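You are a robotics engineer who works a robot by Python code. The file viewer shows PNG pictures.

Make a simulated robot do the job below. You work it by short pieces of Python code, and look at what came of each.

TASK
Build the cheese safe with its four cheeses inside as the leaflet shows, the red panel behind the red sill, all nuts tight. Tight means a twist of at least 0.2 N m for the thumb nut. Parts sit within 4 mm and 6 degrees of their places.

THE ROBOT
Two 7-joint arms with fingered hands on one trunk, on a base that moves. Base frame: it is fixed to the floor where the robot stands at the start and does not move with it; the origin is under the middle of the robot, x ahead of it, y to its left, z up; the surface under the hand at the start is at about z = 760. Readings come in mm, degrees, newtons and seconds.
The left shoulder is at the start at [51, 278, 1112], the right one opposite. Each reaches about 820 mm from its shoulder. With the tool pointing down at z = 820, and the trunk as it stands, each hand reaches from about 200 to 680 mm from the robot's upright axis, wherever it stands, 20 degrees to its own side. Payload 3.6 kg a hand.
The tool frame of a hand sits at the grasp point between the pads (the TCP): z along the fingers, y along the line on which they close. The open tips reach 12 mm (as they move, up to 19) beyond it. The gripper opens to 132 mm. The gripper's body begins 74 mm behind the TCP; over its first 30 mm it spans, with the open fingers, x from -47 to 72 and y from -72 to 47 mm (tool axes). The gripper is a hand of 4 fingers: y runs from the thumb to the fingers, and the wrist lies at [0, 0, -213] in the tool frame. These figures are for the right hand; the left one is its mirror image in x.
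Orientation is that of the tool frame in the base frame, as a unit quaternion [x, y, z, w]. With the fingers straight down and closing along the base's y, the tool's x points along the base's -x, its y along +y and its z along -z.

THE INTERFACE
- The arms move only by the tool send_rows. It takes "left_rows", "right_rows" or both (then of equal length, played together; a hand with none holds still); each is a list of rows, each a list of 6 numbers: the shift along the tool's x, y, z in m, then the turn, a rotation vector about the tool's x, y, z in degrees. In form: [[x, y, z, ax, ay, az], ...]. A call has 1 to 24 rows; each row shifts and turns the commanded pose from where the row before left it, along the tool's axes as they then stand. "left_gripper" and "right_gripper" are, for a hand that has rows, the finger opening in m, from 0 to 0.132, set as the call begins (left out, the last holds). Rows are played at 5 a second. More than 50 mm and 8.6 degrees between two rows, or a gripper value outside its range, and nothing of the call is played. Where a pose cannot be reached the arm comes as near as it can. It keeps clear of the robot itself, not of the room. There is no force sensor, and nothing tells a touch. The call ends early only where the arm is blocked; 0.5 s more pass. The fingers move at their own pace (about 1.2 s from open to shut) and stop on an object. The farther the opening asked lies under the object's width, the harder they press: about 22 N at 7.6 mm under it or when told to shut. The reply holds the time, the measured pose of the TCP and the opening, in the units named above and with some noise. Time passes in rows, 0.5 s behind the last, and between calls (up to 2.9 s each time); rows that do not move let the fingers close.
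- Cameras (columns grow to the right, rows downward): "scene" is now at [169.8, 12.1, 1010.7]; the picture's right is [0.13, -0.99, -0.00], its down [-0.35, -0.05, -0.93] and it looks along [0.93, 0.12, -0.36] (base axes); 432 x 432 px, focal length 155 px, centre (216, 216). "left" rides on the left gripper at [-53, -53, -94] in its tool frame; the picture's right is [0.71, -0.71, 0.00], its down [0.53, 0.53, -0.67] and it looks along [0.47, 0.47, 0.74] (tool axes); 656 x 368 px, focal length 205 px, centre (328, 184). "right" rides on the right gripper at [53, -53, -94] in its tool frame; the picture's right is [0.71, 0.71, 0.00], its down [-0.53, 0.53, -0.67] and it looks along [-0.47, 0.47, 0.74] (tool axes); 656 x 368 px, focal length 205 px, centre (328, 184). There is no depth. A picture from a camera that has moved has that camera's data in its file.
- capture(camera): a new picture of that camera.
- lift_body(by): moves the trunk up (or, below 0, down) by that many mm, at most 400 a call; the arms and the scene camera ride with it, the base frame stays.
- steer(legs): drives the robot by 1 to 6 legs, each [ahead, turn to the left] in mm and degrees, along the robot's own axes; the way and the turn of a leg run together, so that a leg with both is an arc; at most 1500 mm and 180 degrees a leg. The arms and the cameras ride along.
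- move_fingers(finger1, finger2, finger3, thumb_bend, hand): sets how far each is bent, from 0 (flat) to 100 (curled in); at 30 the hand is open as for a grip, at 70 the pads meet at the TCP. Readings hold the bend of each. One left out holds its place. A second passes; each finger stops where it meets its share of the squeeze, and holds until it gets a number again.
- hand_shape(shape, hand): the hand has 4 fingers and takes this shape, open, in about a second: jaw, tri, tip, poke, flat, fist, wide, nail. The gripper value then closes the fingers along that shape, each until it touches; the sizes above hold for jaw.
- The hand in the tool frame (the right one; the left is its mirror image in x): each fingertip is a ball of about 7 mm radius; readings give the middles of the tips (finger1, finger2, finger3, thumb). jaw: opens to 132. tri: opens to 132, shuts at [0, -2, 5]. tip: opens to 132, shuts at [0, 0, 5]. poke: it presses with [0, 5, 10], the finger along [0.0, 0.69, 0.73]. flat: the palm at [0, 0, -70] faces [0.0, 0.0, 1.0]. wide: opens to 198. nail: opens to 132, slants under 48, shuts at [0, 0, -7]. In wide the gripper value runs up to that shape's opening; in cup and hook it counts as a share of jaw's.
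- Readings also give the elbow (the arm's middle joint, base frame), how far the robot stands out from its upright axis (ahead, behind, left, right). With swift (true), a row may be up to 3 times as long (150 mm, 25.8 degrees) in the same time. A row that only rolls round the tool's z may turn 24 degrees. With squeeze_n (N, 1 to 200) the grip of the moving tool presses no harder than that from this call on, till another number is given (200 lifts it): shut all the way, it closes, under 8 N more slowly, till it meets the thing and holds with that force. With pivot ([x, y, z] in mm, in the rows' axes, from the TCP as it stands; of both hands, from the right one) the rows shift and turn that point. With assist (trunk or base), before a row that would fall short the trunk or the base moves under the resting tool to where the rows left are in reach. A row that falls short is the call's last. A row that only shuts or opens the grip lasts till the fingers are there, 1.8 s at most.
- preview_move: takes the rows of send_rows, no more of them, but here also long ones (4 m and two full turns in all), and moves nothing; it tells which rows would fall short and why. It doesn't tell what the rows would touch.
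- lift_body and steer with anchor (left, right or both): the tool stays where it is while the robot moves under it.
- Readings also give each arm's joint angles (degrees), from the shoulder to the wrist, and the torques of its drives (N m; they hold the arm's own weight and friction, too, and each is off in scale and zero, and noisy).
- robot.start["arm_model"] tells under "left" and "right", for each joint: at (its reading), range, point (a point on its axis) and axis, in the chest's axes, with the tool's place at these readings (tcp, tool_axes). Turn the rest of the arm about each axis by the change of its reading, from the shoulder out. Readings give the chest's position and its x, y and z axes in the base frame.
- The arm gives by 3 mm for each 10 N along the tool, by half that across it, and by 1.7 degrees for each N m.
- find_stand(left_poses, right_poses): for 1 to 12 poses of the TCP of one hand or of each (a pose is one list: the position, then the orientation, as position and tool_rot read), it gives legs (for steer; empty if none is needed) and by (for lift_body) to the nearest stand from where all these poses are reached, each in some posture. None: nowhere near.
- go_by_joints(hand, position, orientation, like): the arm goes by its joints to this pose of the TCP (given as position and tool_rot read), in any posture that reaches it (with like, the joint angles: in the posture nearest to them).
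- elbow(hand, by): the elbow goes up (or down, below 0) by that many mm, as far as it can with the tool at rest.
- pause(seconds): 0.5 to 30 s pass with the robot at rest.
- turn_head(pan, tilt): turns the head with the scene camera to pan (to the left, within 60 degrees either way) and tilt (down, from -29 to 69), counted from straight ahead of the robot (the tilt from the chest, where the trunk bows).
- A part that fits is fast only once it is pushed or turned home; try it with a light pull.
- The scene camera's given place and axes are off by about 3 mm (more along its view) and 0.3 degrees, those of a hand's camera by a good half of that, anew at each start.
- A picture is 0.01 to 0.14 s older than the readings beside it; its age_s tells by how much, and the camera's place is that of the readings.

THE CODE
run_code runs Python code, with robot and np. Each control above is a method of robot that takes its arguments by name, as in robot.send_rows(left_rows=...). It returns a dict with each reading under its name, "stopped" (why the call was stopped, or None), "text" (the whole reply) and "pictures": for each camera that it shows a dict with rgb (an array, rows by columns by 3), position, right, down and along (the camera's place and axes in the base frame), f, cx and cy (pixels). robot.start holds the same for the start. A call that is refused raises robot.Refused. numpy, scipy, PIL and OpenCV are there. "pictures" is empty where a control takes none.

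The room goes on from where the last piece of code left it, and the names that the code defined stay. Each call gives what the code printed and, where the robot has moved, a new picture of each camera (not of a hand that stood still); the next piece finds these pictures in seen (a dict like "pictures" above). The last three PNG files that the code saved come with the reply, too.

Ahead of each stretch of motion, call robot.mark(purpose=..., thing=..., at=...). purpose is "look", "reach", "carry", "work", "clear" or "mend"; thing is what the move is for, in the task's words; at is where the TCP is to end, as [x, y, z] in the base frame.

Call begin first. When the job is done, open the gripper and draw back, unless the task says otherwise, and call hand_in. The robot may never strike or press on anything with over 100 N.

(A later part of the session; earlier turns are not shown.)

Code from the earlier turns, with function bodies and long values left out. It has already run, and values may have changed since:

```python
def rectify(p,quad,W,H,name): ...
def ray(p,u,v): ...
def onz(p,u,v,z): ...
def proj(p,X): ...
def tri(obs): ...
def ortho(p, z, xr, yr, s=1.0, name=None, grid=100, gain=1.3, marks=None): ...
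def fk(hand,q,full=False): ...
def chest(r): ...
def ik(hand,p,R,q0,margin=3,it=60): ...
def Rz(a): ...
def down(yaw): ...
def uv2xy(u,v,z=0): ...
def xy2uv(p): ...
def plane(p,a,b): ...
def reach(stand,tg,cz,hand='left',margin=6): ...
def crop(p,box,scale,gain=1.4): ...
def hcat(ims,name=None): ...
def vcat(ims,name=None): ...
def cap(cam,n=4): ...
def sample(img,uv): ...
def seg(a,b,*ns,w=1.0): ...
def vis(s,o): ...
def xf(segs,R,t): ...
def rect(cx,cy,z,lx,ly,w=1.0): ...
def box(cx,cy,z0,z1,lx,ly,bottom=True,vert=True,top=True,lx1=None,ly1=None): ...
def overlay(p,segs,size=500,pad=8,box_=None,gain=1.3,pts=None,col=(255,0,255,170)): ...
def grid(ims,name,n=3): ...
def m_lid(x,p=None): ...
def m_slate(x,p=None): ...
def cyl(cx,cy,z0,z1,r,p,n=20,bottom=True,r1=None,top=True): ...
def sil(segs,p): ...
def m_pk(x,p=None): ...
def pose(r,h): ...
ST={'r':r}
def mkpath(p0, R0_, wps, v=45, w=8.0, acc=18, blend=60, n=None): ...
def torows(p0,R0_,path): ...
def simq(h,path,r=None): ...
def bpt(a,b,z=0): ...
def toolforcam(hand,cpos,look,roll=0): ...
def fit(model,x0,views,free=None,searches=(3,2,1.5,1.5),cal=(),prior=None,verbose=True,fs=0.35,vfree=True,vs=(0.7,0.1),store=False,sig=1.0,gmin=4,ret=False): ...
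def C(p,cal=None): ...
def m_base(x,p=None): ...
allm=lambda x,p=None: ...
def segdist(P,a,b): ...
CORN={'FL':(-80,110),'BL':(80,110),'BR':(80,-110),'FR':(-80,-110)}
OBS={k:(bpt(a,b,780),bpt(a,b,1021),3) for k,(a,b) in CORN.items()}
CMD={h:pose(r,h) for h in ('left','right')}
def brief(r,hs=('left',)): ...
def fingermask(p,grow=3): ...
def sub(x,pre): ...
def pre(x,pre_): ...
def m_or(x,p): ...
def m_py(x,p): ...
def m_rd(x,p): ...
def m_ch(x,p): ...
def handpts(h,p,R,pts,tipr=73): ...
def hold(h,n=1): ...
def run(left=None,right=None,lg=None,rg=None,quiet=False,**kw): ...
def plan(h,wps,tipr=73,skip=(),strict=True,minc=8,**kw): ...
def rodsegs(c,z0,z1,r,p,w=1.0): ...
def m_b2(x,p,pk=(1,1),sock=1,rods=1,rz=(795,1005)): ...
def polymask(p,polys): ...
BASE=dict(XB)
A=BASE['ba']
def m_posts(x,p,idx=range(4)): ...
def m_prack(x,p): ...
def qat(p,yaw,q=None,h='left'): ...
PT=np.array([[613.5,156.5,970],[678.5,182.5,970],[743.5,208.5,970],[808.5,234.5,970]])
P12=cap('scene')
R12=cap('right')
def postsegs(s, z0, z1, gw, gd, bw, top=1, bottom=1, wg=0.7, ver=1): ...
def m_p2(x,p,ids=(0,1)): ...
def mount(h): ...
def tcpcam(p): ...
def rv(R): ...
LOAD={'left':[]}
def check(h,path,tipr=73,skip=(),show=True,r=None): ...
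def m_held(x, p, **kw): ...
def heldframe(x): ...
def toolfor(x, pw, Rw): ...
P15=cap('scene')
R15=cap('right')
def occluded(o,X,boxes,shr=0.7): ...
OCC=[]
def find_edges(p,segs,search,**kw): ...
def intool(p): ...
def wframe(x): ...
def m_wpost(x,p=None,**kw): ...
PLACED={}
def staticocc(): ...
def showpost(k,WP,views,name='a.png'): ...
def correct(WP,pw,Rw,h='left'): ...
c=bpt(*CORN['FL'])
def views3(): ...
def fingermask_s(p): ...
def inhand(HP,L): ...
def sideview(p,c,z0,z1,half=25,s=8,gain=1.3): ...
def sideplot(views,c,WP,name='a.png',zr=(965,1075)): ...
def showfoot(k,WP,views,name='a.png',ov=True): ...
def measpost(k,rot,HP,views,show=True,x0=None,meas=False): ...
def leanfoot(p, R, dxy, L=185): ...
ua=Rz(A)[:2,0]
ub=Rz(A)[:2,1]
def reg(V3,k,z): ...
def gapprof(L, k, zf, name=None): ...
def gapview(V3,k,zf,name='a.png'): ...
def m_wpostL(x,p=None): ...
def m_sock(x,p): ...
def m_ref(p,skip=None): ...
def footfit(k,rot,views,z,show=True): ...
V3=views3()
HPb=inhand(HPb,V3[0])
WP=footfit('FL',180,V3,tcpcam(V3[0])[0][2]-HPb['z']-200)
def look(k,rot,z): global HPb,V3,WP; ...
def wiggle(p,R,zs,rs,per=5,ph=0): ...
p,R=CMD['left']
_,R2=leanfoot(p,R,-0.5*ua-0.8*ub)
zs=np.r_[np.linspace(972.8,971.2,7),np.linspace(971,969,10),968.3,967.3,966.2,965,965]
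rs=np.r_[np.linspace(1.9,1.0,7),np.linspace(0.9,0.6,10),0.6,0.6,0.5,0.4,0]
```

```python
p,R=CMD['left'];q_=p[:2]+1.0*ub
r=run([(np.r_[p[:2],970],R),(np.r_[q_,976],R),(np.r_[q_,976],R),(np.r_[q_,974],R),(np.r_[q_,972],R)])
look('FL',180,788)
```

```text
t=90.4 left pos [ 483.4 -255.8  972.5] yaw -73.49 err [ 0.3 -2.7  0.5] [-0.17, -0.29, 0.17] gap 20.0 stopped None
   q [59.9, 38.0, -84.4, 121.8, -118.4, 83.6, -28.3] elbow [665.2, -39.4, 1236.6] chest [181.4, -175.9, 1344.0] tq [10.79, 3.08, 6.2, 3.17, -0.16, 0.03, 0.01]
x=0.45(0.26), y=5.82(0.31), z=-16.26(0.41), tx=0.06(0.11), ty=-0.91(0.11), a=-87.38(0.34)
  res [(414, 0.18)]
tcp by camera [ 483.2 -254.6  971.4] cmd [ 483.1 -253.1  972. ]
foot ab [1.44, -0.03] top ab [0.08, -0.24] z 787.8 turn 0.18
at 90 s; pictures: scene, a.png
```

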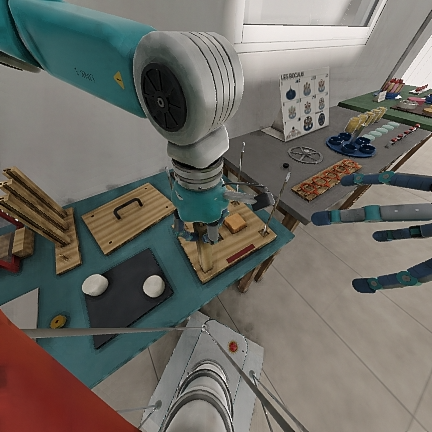

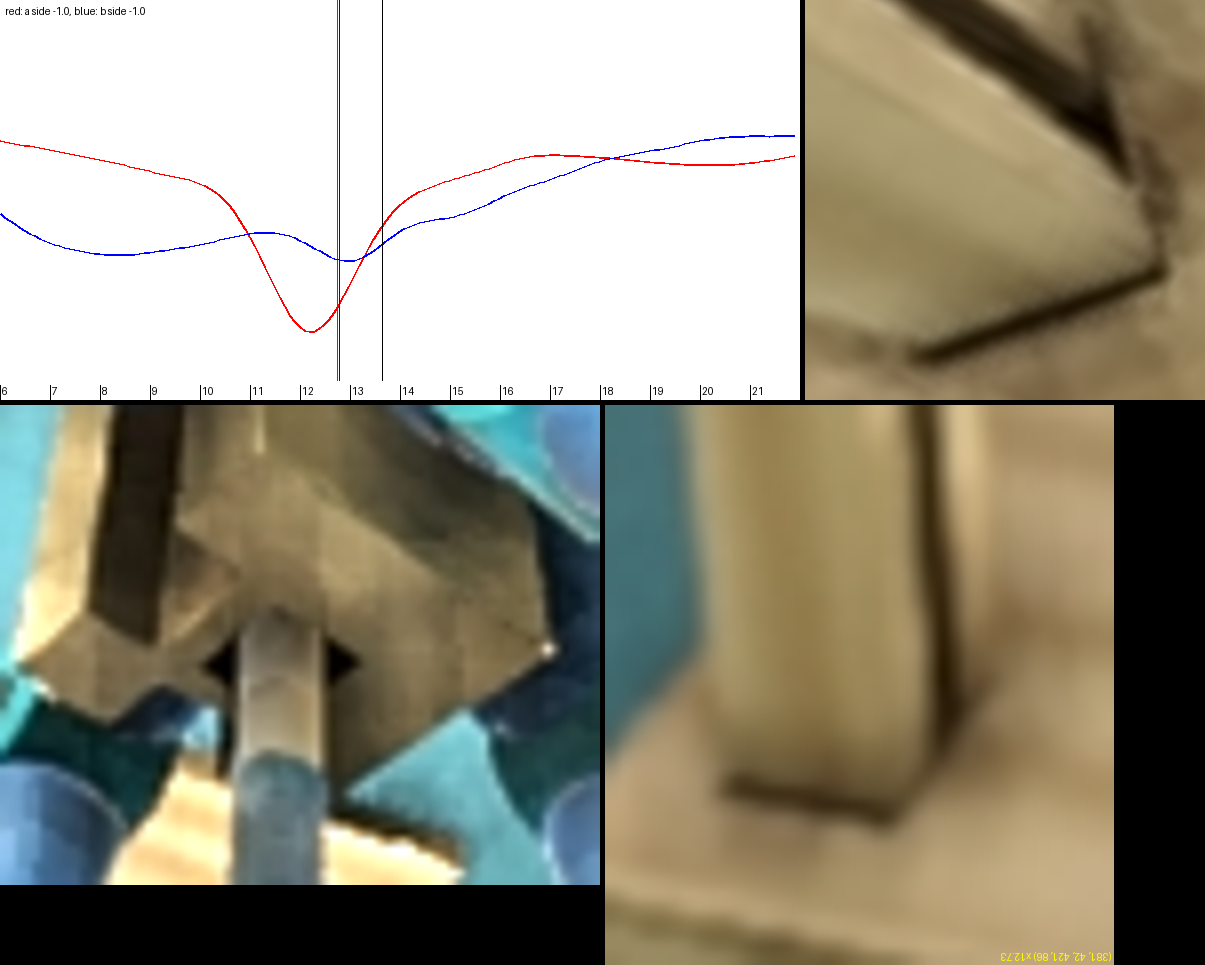

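```python
p,R=CMD['left']
_,R2=leanfoot(p,R,-0.7*ua+0.1*ub)
r=run([(np.r_[p[:2]-0.5*ua+0.15*ub,971.6],R2)]*2)
look('FL',180,787.5)
```

```text
t=91.3 left pos [ 483.  -253.6  972.7] yaw -73.42 err [ 0.4 -0.5  1.1] [0.19, 0.11, 0.25] gap 20.1 stopped None
   q [59.7, 38.2, -84.3, 121.6, -118.0, 83.3, -28.7] elbow [666.4, -39.2, 1238.2] chest [181.2, -176.0, 1344.0] tq [11.2, 2.15, 6.2, 3.21, -0.2, 0.13, 0.05]
x=0.46(0.27), y=5.77(0.32), z=-16.40(0.43), tx=0.00(0.17), ty=-1.07(0.14), a=-87.66(0.33)
  res [(410, 0.2)]
tcp by camera [ 482.7 -253.7  970.9] cmd [ 482.6 -253.1  971.6]
foot ab [-0.19, 1.67] top ab [-0.13, 0.64] z 787.4 turn -0.07
at 91 s; pictures: scene, a.png
```

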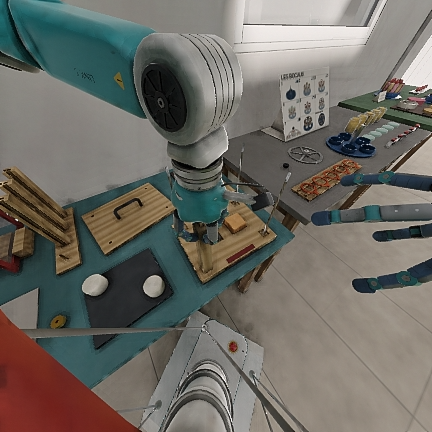

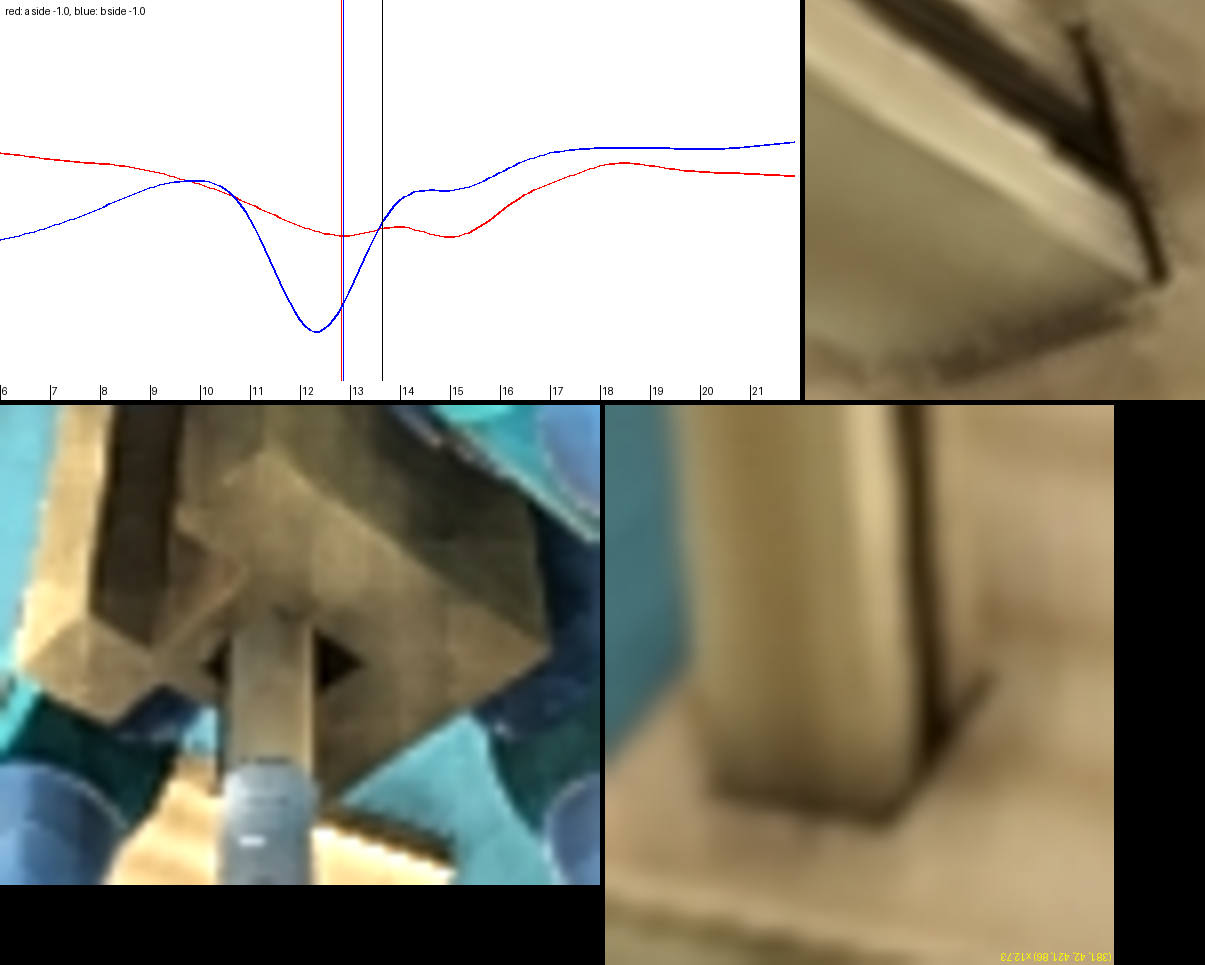

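```python
p,R=CMD['left']
r=run([(np.r_[p[:2]+0.2*ua-0.15*ub,z],R) for z in (970.5,969.3,968)])
look('FL',180,786)
```

```text
t=92.4 left pos [ 481.8 -253.4  969.7] yaw -73.49 err [-1.  -0.2  1.7] [0.03, 0.09, 0.18] gap 20.1 stopped None
   q [59.6, 38.1, -84.4, 121.5, -118.3, 83.2, -28.7] elbow [664.6, -38.4, 1236.7] chest [181.1, -175.8, 1344.0] tq [10.1, 2.63, 5.4, 3.01, -0.15, -0.09, 0.04]
x=0.39(0.25), y=5.73(0.29), z=-16.69(0.39), tx=-0.07(0.14), ty=-0.99(0.12), a=-87.56(0.31)
  res [(412, 0.19)]
tcp by camera [ 482.3 -253.6  969.3] cmd [ 482.8 -253.2  968. ]
foot ab [-0.3, 1.58] top ab [-0.61, 0.78] z 786.3 turn 0.06
at 92 s; pictures: scene, a.png
```

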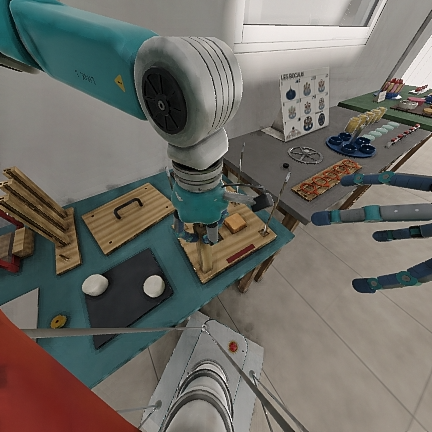

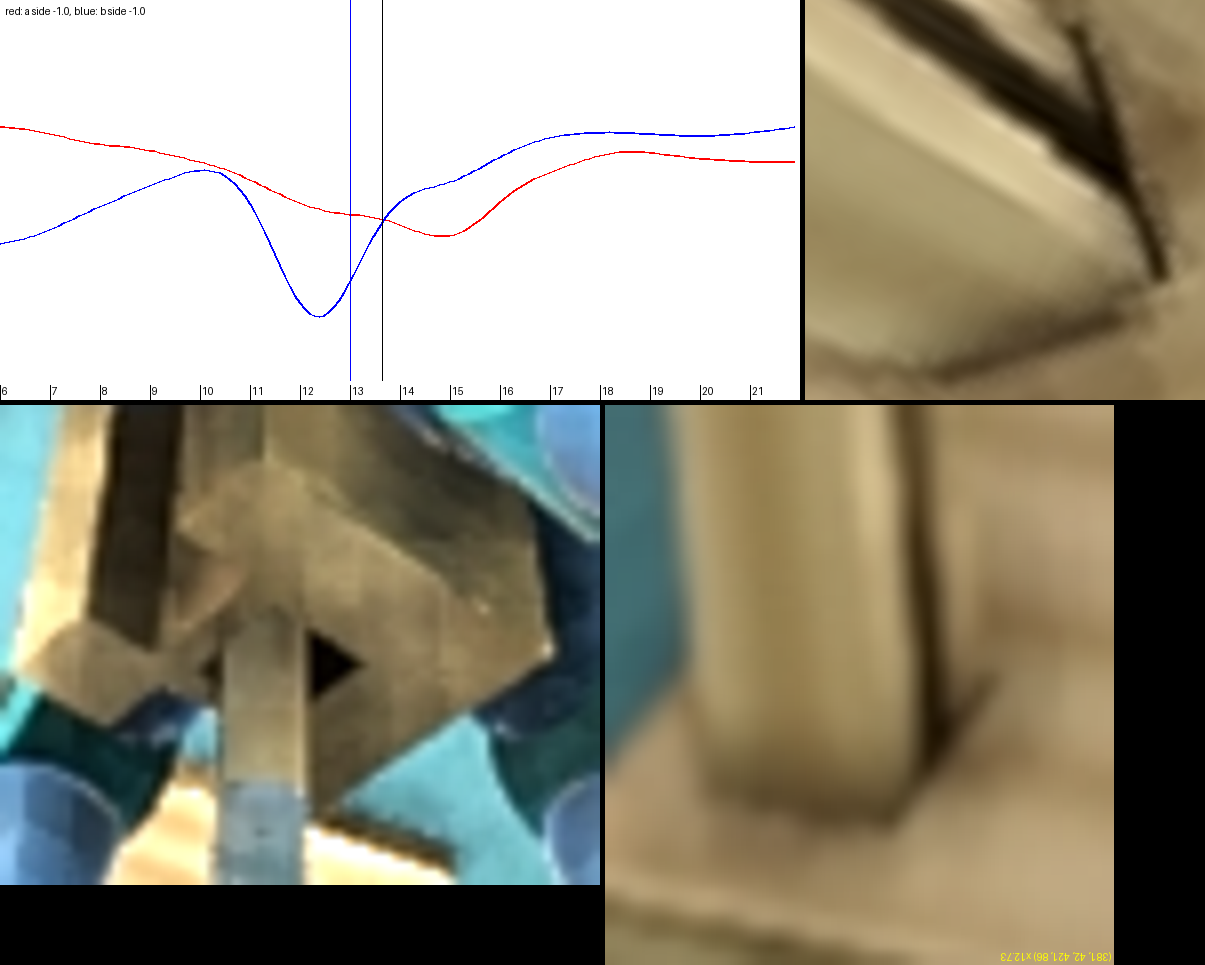

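```python
def creep(dab,z,shift=2.5,lean=4.0,amp=3.0,cyc=3,base=None):
    p,R=base or CMD['left'];d=np.array(dab,float);d/=np.linalg.norm(d);d=Rz(A)[:2,:2]@d
    _,R2=leanfoot(p,R,lean*d);q_=np.r_[p[:2]+shift*d,z]
    path=[(q_,R2)]
    for i in range(cyc):path+=[(q_,Rz(a)@R2) for a in (amp,0,-amp,0)]
    return path
B0=CMD['left']
r=run(creep((0.7,-1.1),968.3))
look('FL',180,785)
```

```text
t=95.5 left pos [ 484.4 -255.9  969.1] yaw -73.58 err [-0.3 -1.2  0.8] [0.12, 0.14, 0.08] gap 19.6 stopped None
   q [59.6, 37.9, -84.8, 121.7, -119.7, 83.3, -28.2] elbow [665.1, -38.9, 1236.5] chest [181.1, -175.5, 1344.0] tq [11.58, 2.19, 7.32, 2.59, -0.75, -0.22, 0.03]
x=0.21(0.25), y=6.29(0.32), z=-16.20(0.40), tx=0.76(0.20), ty=-0.03(0.15), a=-87.90(0.32)
  res [(415, 0.19)]
tcp by camera [ 483.8 -254.9  967.9] cmd [ 484.7 -254.7  968.3]
foot ab [0.54, 0.06] top ab [0.83, -0.84] z 784.3 turn -0.3
at 96 s; pictures: scene, a.png
```

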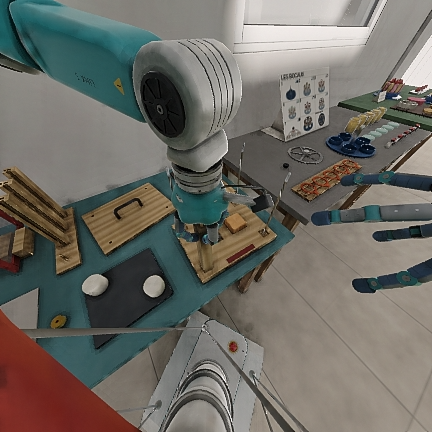

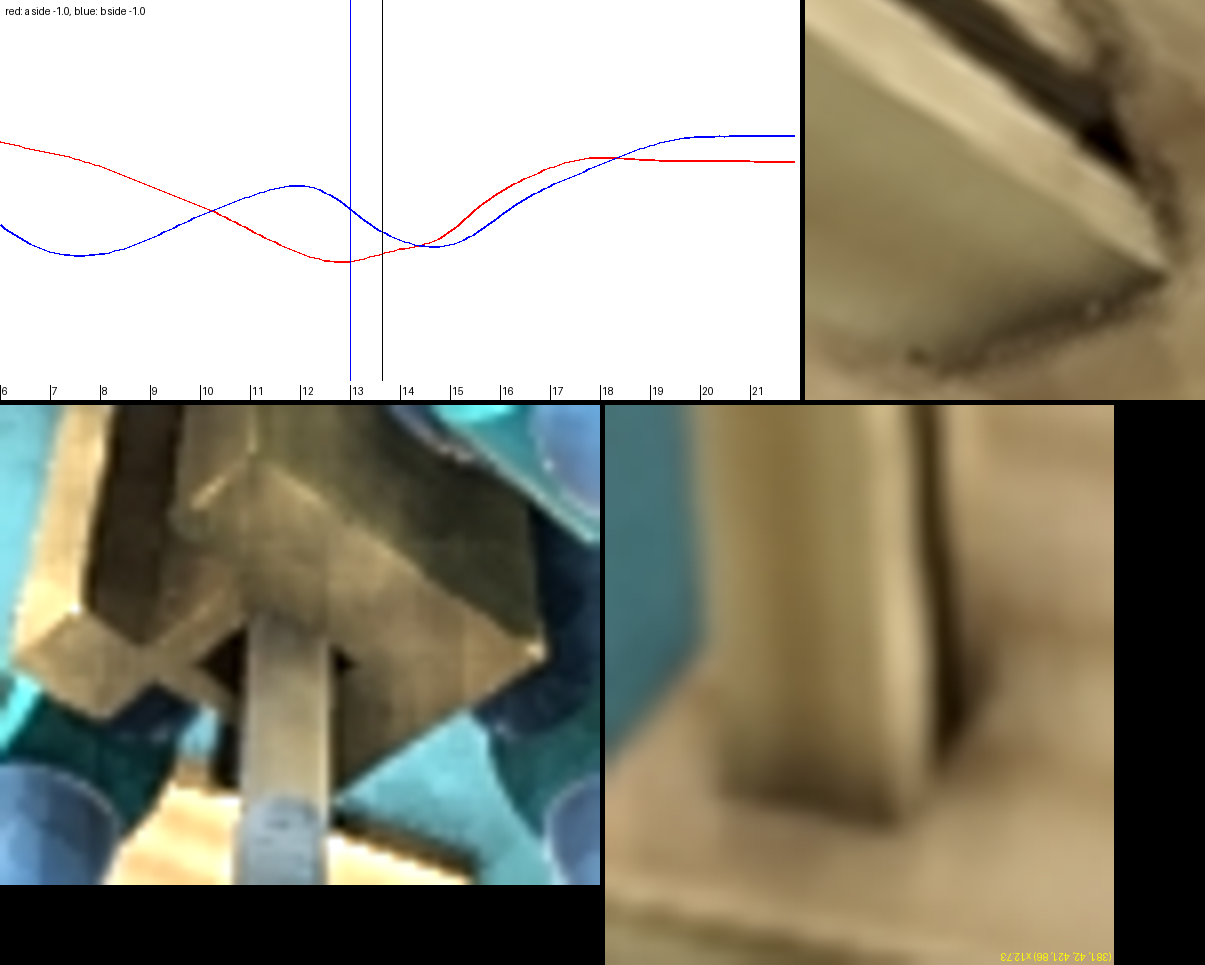

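```python
robot.mark(purpose="work", thing="first post", at=[483.6,-254,965])
p,R=CMD['left'];q_=(p[:2]+B0[0][:2])/2
r=run([(np.r_[q_,966],R),(np.r_[q_,963.5],R),(np.r_[q_,962.5],R)])
look('FL',180,782.5)
```

```text
t=96.6 left pos [ 483.1 -255.   965.6] yaw -73.42 err [-0.7 -1.1  3.1] [0.07, -0.11, 0.24] gap 19.7 stopped None
   q [59.2, 37.8, -85.1, 121.4, -120.4, 83.0, -28.3] elbow [664.3, -37.6, 1231.2] chest [180.9, -175.6, 1344.0] tq [10.5, 2.16, 5.68, 2.37, -0.53, -0.23, 0.01]
x=0.36(0.26), y=6.58(0.34), z=-16.12(0.38), tx=1.23(0.18), ty=-0.30(0.15), a=-87.67(0.34)
  res [(420, 0.21)]
tcp by camera [ 483.9 -254.8  964.6] cmd [ 483.8 -253.9  962.5]
foot ab [1.05, -0.01] top ab [0.83, -0.83] z 781.0 turn -0.01
at 97 s; pictures: scene, left, a.png
```

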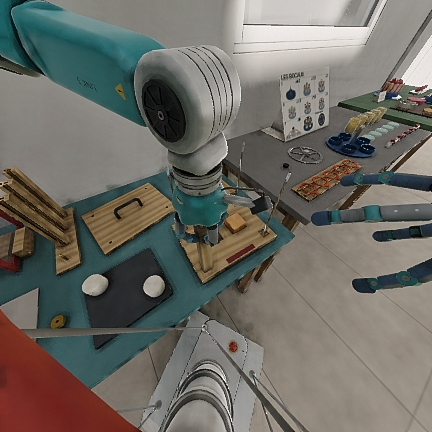

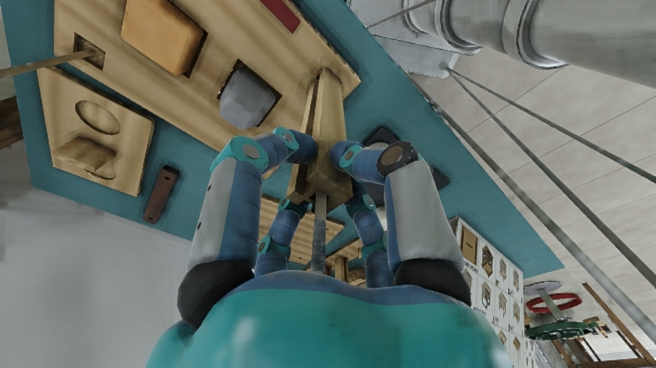

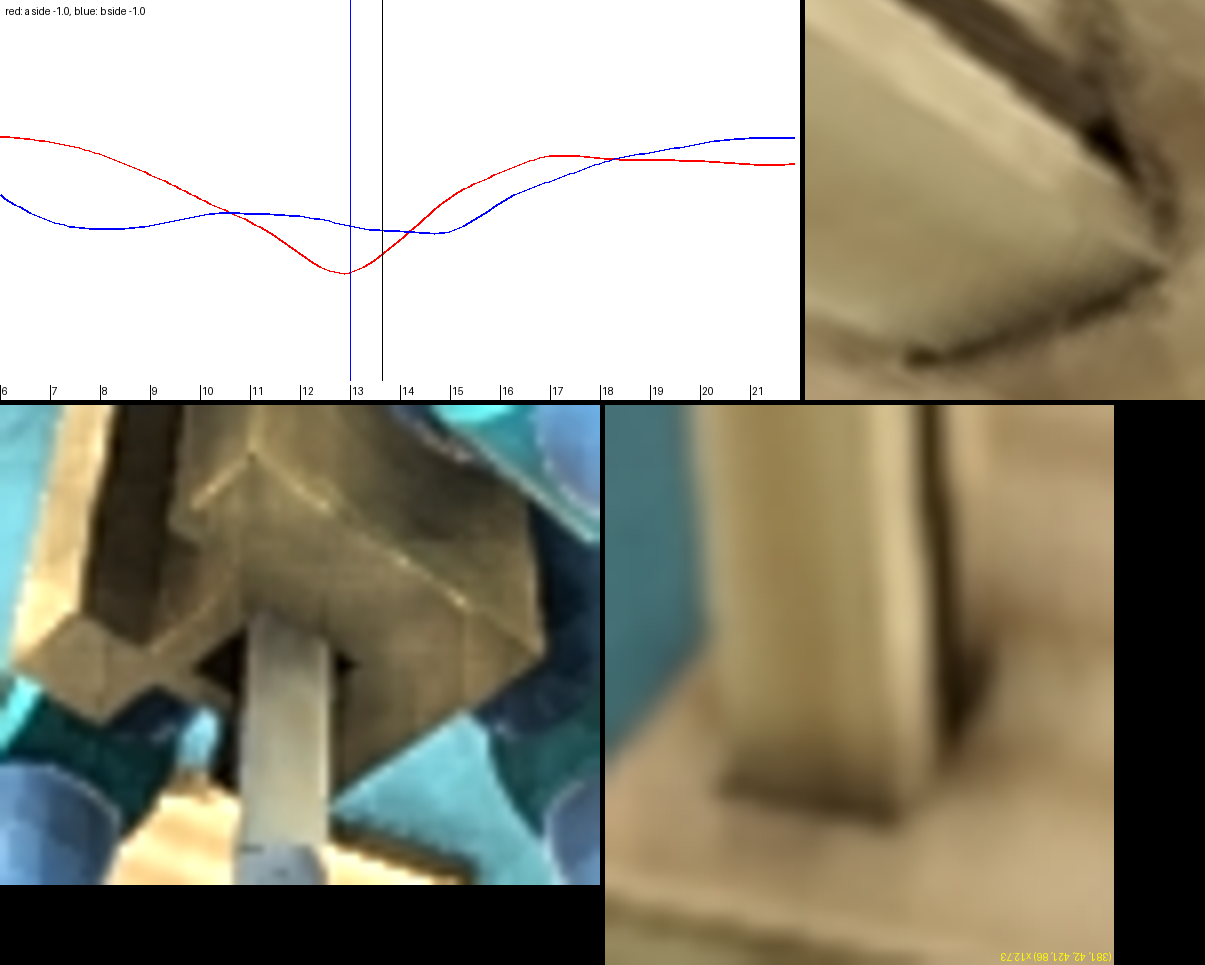

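```python
PLACED['FL']=WP;LOAD['left']=[]
def mark(purpose,thing,at):robot.mark(purpose=purpose,thing=thing,at=[round(float(a),1) for a in at])
p,R=CMD['left']
PT[1]=[678.3,181.4,971];PT[2]=[743.1,207.6,971];PT[3]=[807.9,233.8,971]
OBS['post1']=(np.r_[PT[1][:2],760],np.r_[PT[1][:2],955],18)
pa=plan('left',[([p[0],p[1],1055],down(-72),None,30),([650,-110,1060],None,None,100),([PT[1][0],PT[1][1],1030],down(-68),None,25),([PT[1][0],PT[1][1],1005],None,20)],tipr=32,skip=('FL',))
mark('clear','first post',[p[0],p[1],1055]);r=run([(p+[0,0,1.5],R)],lg=50,quiet=True)
mark('reach','second post',[*PT[1][:2],956]);r=run(pa)
def rackpost(i,L,show=True):
    L['mask']=fingermask(L);OCC[:]=[]
    fit(lambda x,p:m_lid(BASE)+m_base(BASE),{},[L],free=[],searches=(4,2,1.5),store=True,verbose=0,vs=(1.2,0.12))
    q=intool(L);pc,Rc=CMD['left'];t0=Rc.T@(PT[i]-pc);a0=22-(np.degrees(np.arctan2(Rc[1,1],Rc[0,1]))-90)
    h=fit(m_held,dict(x=t0[0],y=t0[1],z=t0[2],tx=0,ty=0,a=a0),[q],searches=(6,4,3,2,1.5),vfree=False,prior={'z':1.5})
    t_,Rh=heldframe(h);print('post top by command pose',pc+Rc@t_,'lean',np.round(rv(Rc@Rh@Rz(-22)),2).tolist(),'| tcp by camera',tcpcam(L)[0]-pc)
    if show:overlay(q,m_held(h,None),size=1000,box_=(200,0,456,230)).save('a.png')
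    return h
L20=cap('left');h1=rackpost(1,L20)
hcat([crop(cap('scene'),(150,170,300,310),4),crop(cap('right'),(240,0,440,210),3).rotate(180)],'b.png')
```

```text
left 17 rows; ik err 0.2 end q [  34.7  117.2  -91.1  117.5  -85.5   32.  -114.4] elbow [ 546.2  267.1 1460.8] near {'BL': (37, 'tip', 6), 'post1': (29, 'tip', 16), 'post2': (30, 'tip', 16)}
t=101.2 left pos [ 678.2  181.6 1004.1] yaw -67.83 err [-0.1  0.2 -0.9] [0.13, -0.22, 0.17] gap 49.6 stopped None
   q [38.0, 117.0, -94.6, 117.7, -87.5, 32.0, -112.9] elbow [548.6, 267.6, 1462.7] chest [181.2, -174.7, 1346.4] tq [1.97, 9.21, 4.45, 0.19, -0.28, 0.04, 0.07]
x=0.22(0.30), y=-0.37(0.30), z=34.36(0.72), tx=0.15(0.17), ty=0.23(0.14), a=89.99(0.57)
  res [(344, 0.19)]
post top by command pose [677.9 181.5 970.6] lean [0.16, 0.23, -0.01] | tcp by camera [ 1.6  0.4 -2.2]
at 101 s; pictures: scene, left, a.png, b.png
```

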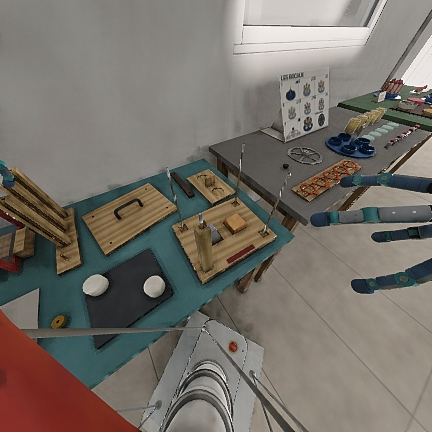

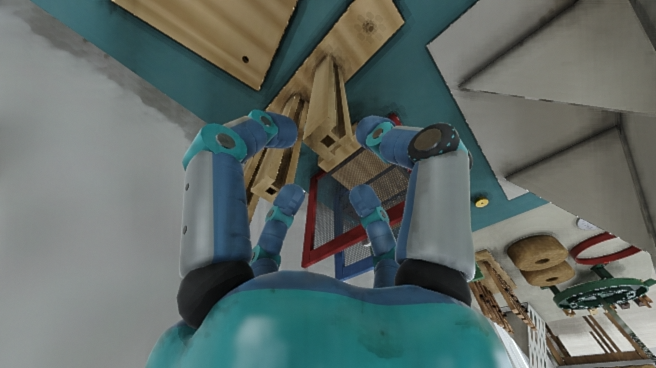

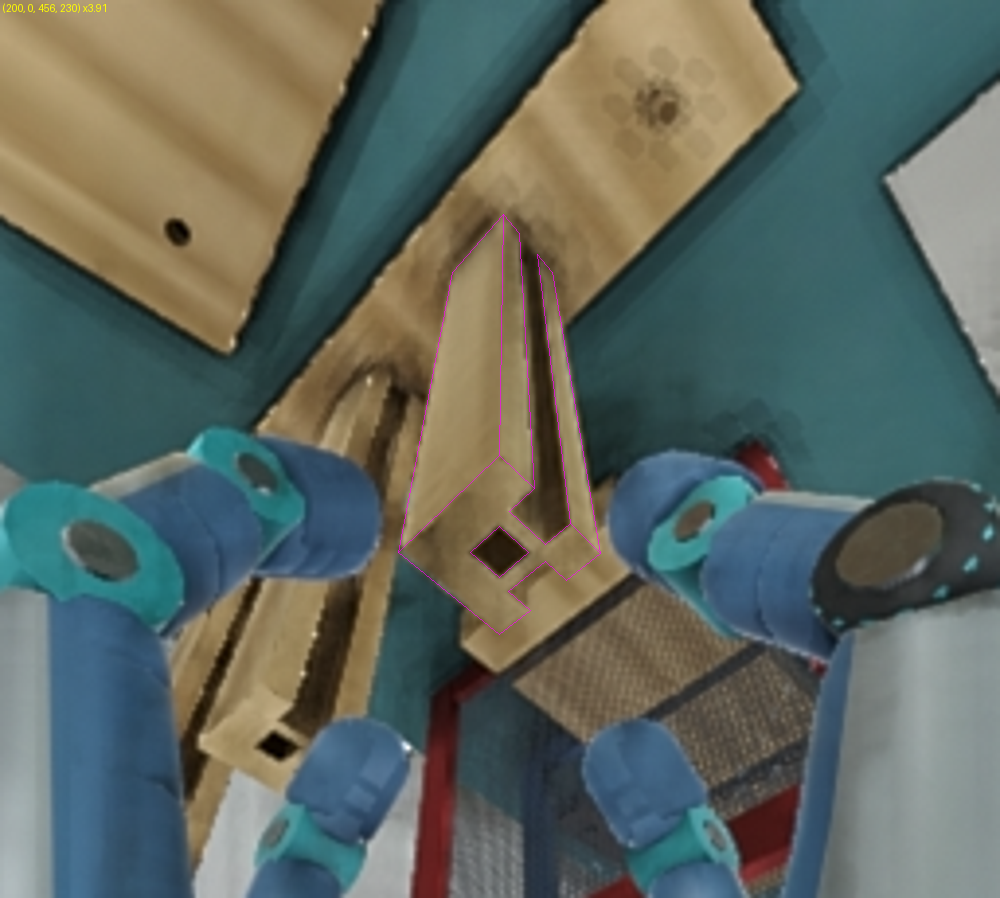

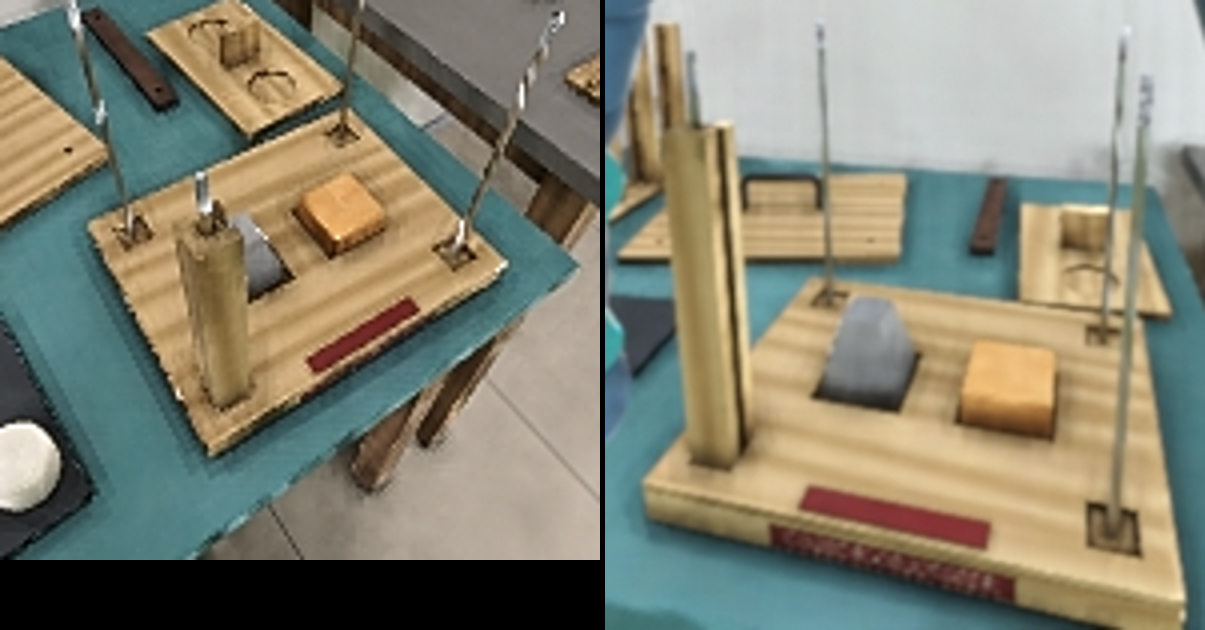

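```python
p,R=CMD['left']
pa=plan('left',[([p[0]-0.3,p[1]+0.1,955],None)],tipr=32,v=25,acc=10,skip=('post1',),minc=-8)
r=run(pa,quiet=True)
r=run(hold('left'),lg=18,squeeze_n=200)
print(r['left_fingertips'])
L=cap('left');L['mask']=fingermask(L);HP=inhand(dict(x=0,y=0,z=-16,tx=0,ty=0,a=90),L)
del OBS['post1'];LOAD['left']=[(0,0,z,16) for z in (0,30,60,90,120,150,170)]
c=bpt(*CORN['BL']);p,R=CMD['left']
pt,Rt=toolfor(HP,np.r_[c[:2],1021.5+200+12],Rz(A+90))
OBS['postFL']=(bpt(*CORN['FL'],790),bpt(*CORN['FL'],965),18)
pa=plan('left',[([p[0],p[1],1010],None,18,20),([680,20,1170],(down(-25),43),None,80),(pt+[10,60,12],(Rt,43),None,40),(pt,None,25)],tipr=20,w=8.5,acc=14,minc=0,v=42,strict=False)
```

```text
left 5 rows; ik err 0.0 end q [  35.4  108.6  -97.1  112.3  -93.1   27.  -107.6] elbow [ 573.2  262.5 1425.3] near {'post2': (-5, 'finger', 4)}
t=103.7 left pos [678.3 181.5 955.7] yaw -67.98 err [0.3 0.  0.7] [0.06, -0.32, 0.02] gap 21.8 stopped None
   q [34.5, 109.0, -96.4, 112.9, -94.6, 26.7, -106.3] elbow [572.7, 263.4, 1429.6] chest [181.3, -174.7, 1346.4] tq [2.58, 10.08, 3.87, 0.54, -0.26, 0.07, 0.08]
[[-16.7, -0.2, 3.6], [-0.1, 16.0, 4.2], [12.3, -0.2, 3.4], [-0.5, -11.3, 2.6]]
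x=1.20(0.26), y=0.74(0.25), z=-16.77(0.36), tx=0.52(0.12), ty=-0.08(0.11), a=89.59(0.32)
  res [(424, 0.17)]
left 19 rows; ik err 0.2 end q [ 76.4  70.7 -59.7 120.5 -79.7  95.3  34.1] elbow [ 688.    81.3 1399.8] near {'post2': (4, 'finger', 0), 'BL': (7, 'load', 18)}
at 104 s; pictures: scene, left
```

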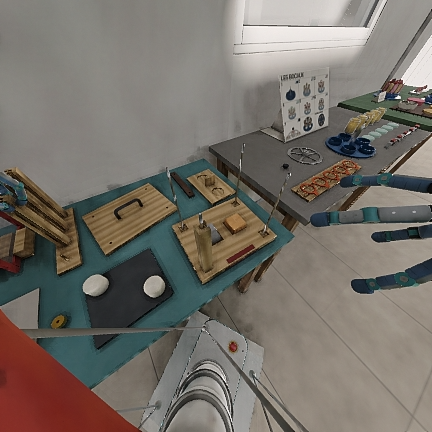

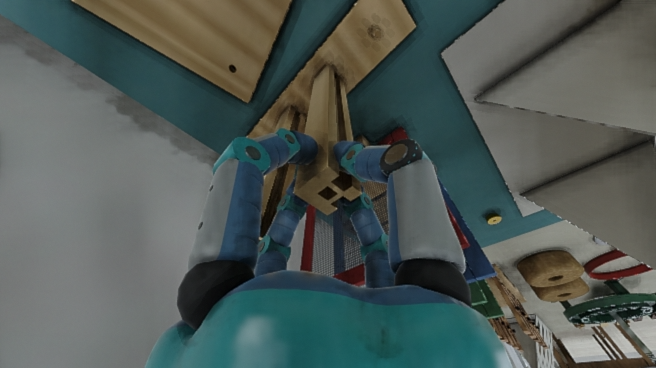

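```python
mark('carry','second post',[*c[:2],965]);r=run(pa)
def measpost(k,rot,views,show=False):
    global HP
    HP=inhand(HP,views[0])
    t_,Rh=heldframe(HP);pc,Rc=CMD['left'];Rw=Rc@Rh;pb=pc+Rc@t_+Rw@[0,0,-200];e=rv(Rw@Rz(-A-rot))
    x=dict(x=pb[0],y=pb[1],z=pb[2],tx=e[0],ty=e[1],a=A+rot+e[2])
    for v in views:v['vs']=(0.3,0.05) if v['cam']=='scene' else (1.2,0.12)
    t2,R2=wframe(x);OCC[:]=staticocc()+[(R2,t2+R2@[0,0,100],(15,15,102))]
    fit(lambda x,p:m_ref(p),{},views,free=[],searches=(4,2,1.5),store=True,verbose=0)
    for rep,se in enumerate([(3,2),(1.5,1.5)]):
        t2,R2=wframe(x);OCC[:]=staticocc()+[(R2,t2+R2@[0,0,100],(13,13,100))]
        x=fit(lambda x,p:m_wpost(x)+m_ref(p),x,views,searches=se,store=True,verbose=rep)
    c=bpt(*CORN[k]);t2,R2=wframe(x)
    print('foot off rod xy',np.round(t2[:2]-c[:2],2).tolist(),'top off xy',np.round((t2+R2@[0,0,200])[:2]-c[:2],2).tolist(),'z',round(x['z'],1),'turn',round(x['a']-A-rot,2),'| expected foot',np.round(pb[:2]-c[:2],2).tolist(),round(pb[2],1))
    return x
V3=views3();WP=measpost('BL',90,V3)
showpost('BL',WP,V3,'b.png');sideplot(V3[1:],c,WP)
```

```text
t=108.0 left pos [ 641.1 -201.8 1217.8] yaw 19.23 err [-0.1 -0.5  1.1] [0.08, -0.03, 0.01] gap 22.3 stopped None
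   q [76.1, 70.4, -58.4, 120.6, -79.5, 96.5, 34.7] elbow [687.9, 77.9, 1397.0] chest [180.9, -174.5, 1346.8] tq [10.62, 4.63, 7.16, 0.26, -0.26, -0.03, -0.02]
x=1.10(0.24), y=1.14(0.26), z=-16.28(0.37), tx=1.84(0.13), ty=0.48(0.12), a=89.61(0.29)
  res [(424, 0.19)]
x=641.56(0.40), y=-205.41(0.25), z=1033.51(0.61), tx=-1.24(0.08), ty=-0.05(0.14), a=108.65(0.26)
  res [(869, 0.19), (836, 0.15), (1032, 0.21)]
foot off rod xy [1.67, -4.24] top off xy [1.48, 0.09] z 1033.5 turn -0.16 | expected foot [-0.34, -4.56] 1033.1
at 108 s; pictures: scene, left, b.png, a.png
```

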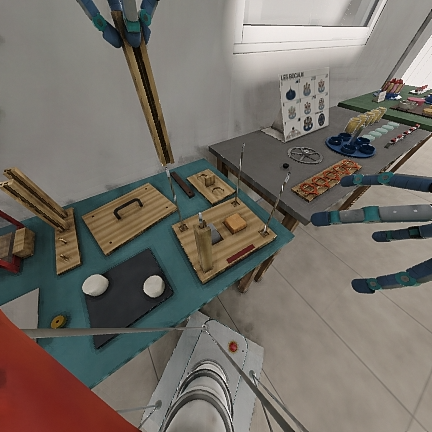

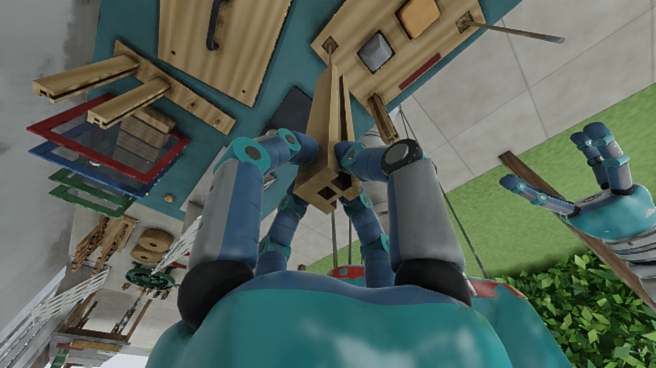

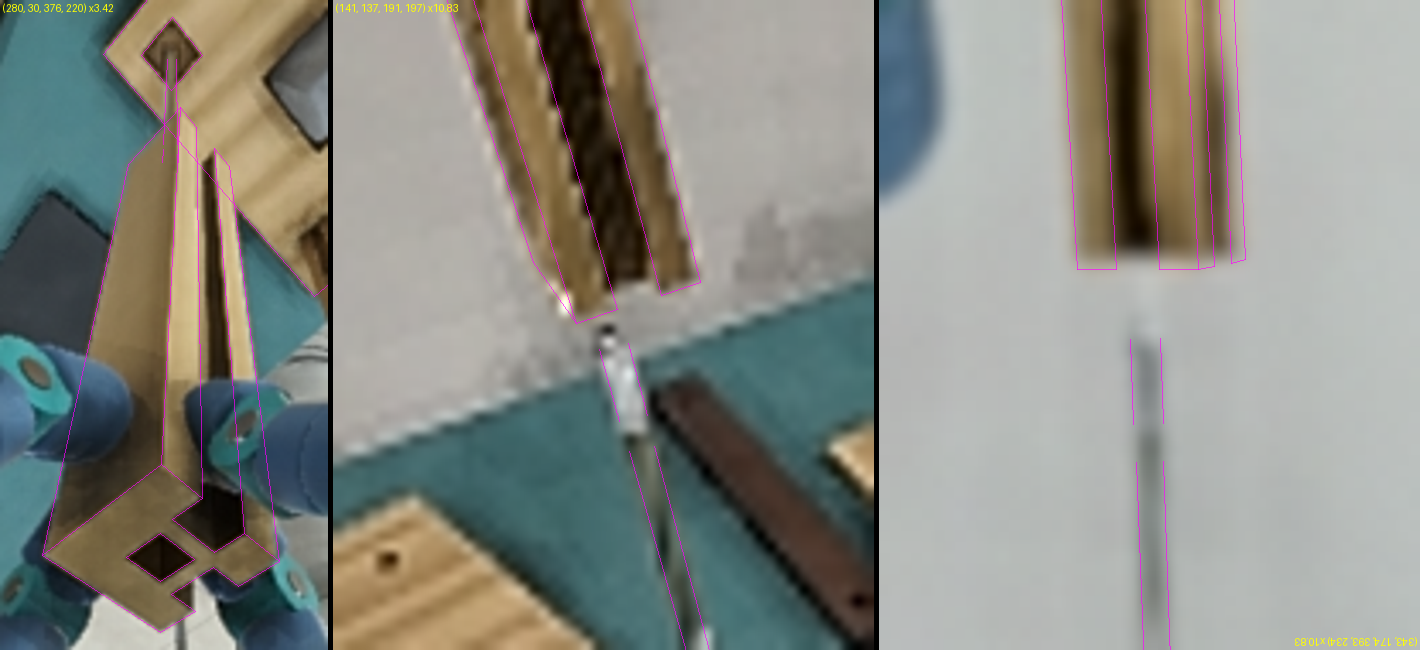

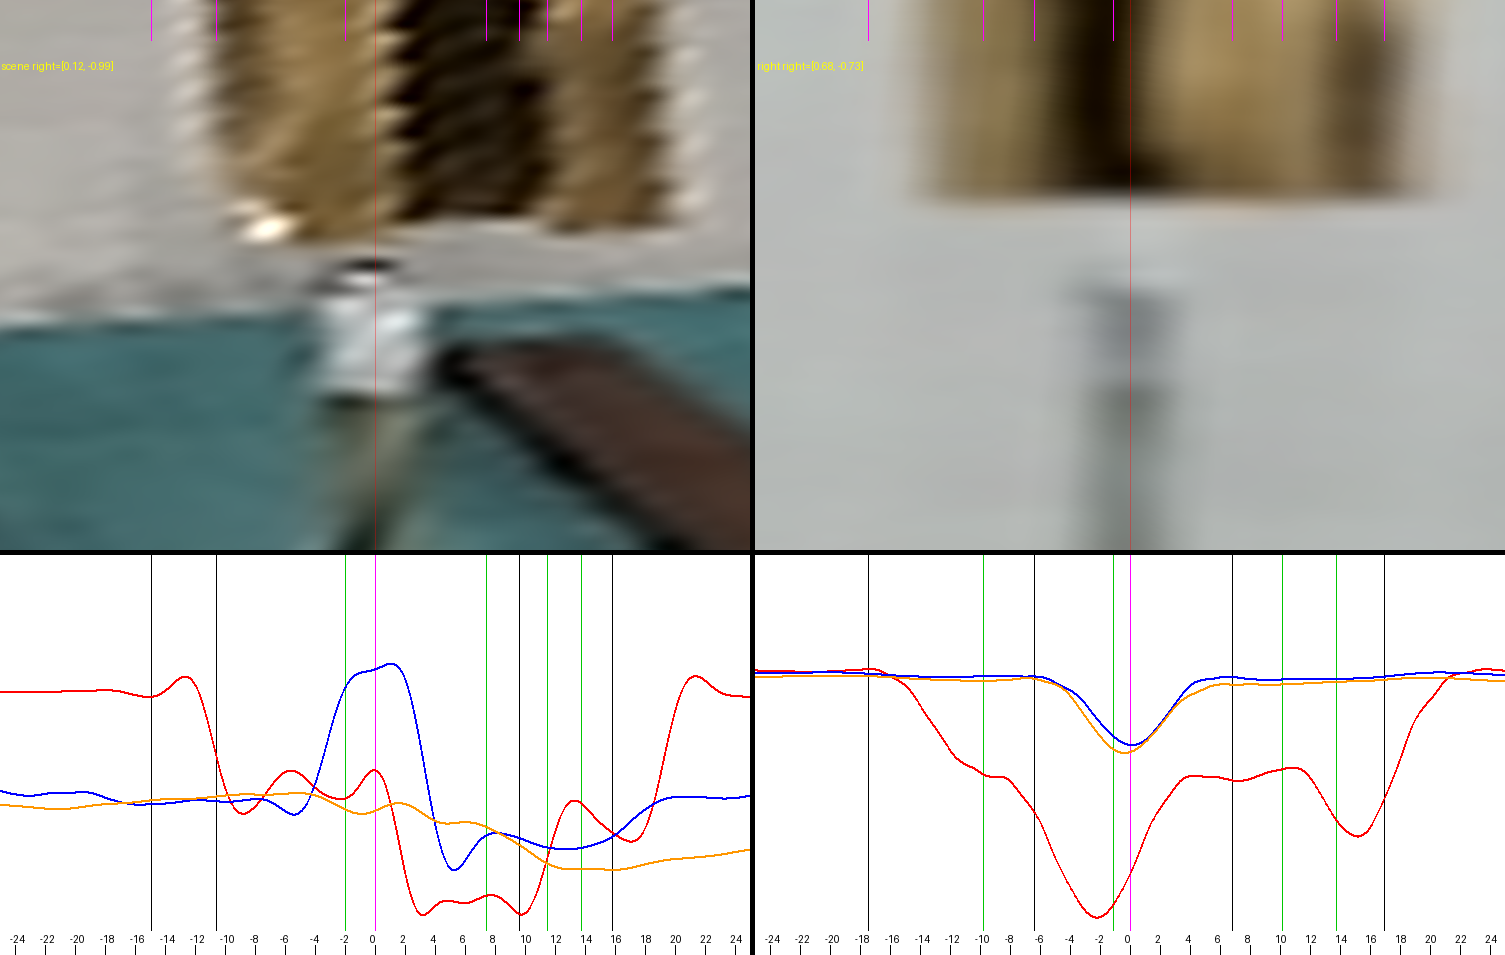

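```python
WP['x']-=0.35
pt,Rt=correct(WP,np.r_[c[:2],1026],Rz(A+90))
pa=plan('left',[(pt,Rt)],tipr=20,v=10,acc=5,w=2,skip=('BL',))
r=run(pa)
V3=views3();WP=measpost('BL',90,V3);sideplot(V3[1:],c,WP)
```

```text
left 3 rows; ik err 0.1 end q [ 75.3  69.5 -59.5 120.2 -80.7  96.4  34.8] elbow [ 689.2   76.7 1393.5] near {}
t=109.1 left pos [ 640.  -203.4 1210.7] yaw 19.59 err [-0.  -2.3  1.4] [-0.2, -0.28, 0.2] gap 21.8 stopped None
   q [75.7, 69.5, -59.2, 120.5, -80.4, 96.6, 35.4] elbow [691.7, 74.9, 1394.9] chest [180.9, -174.6, 1346.8] tq [11.29, 4.69, 7.03, 0.1, -0.17, 0.06, 0.03]
x=1.27(0.28), y=1.04(0.29), z=-15.96(0.41), tx=1.52(0.14), ty=0.20(0.12), a=89.62(0.30)
  res [(407, 0.2)]
x=641.19(0.39), y=-202.26(0.24), z=1025.58(0.59), tx=0.05(0.08), ty=-0.20(0.14), a=108.76(0.27)
  res [(873, 0.19), (775, 0.15), (1055, 0.21)]
foot off rod xy [1.3, -1.09] top off xy [0.62, -1.26] z 1025.6 turn -0.05 | expected foot [-1.24, 0.92] 1025.2
at 109 s; pictures: scene, left, a.png
```

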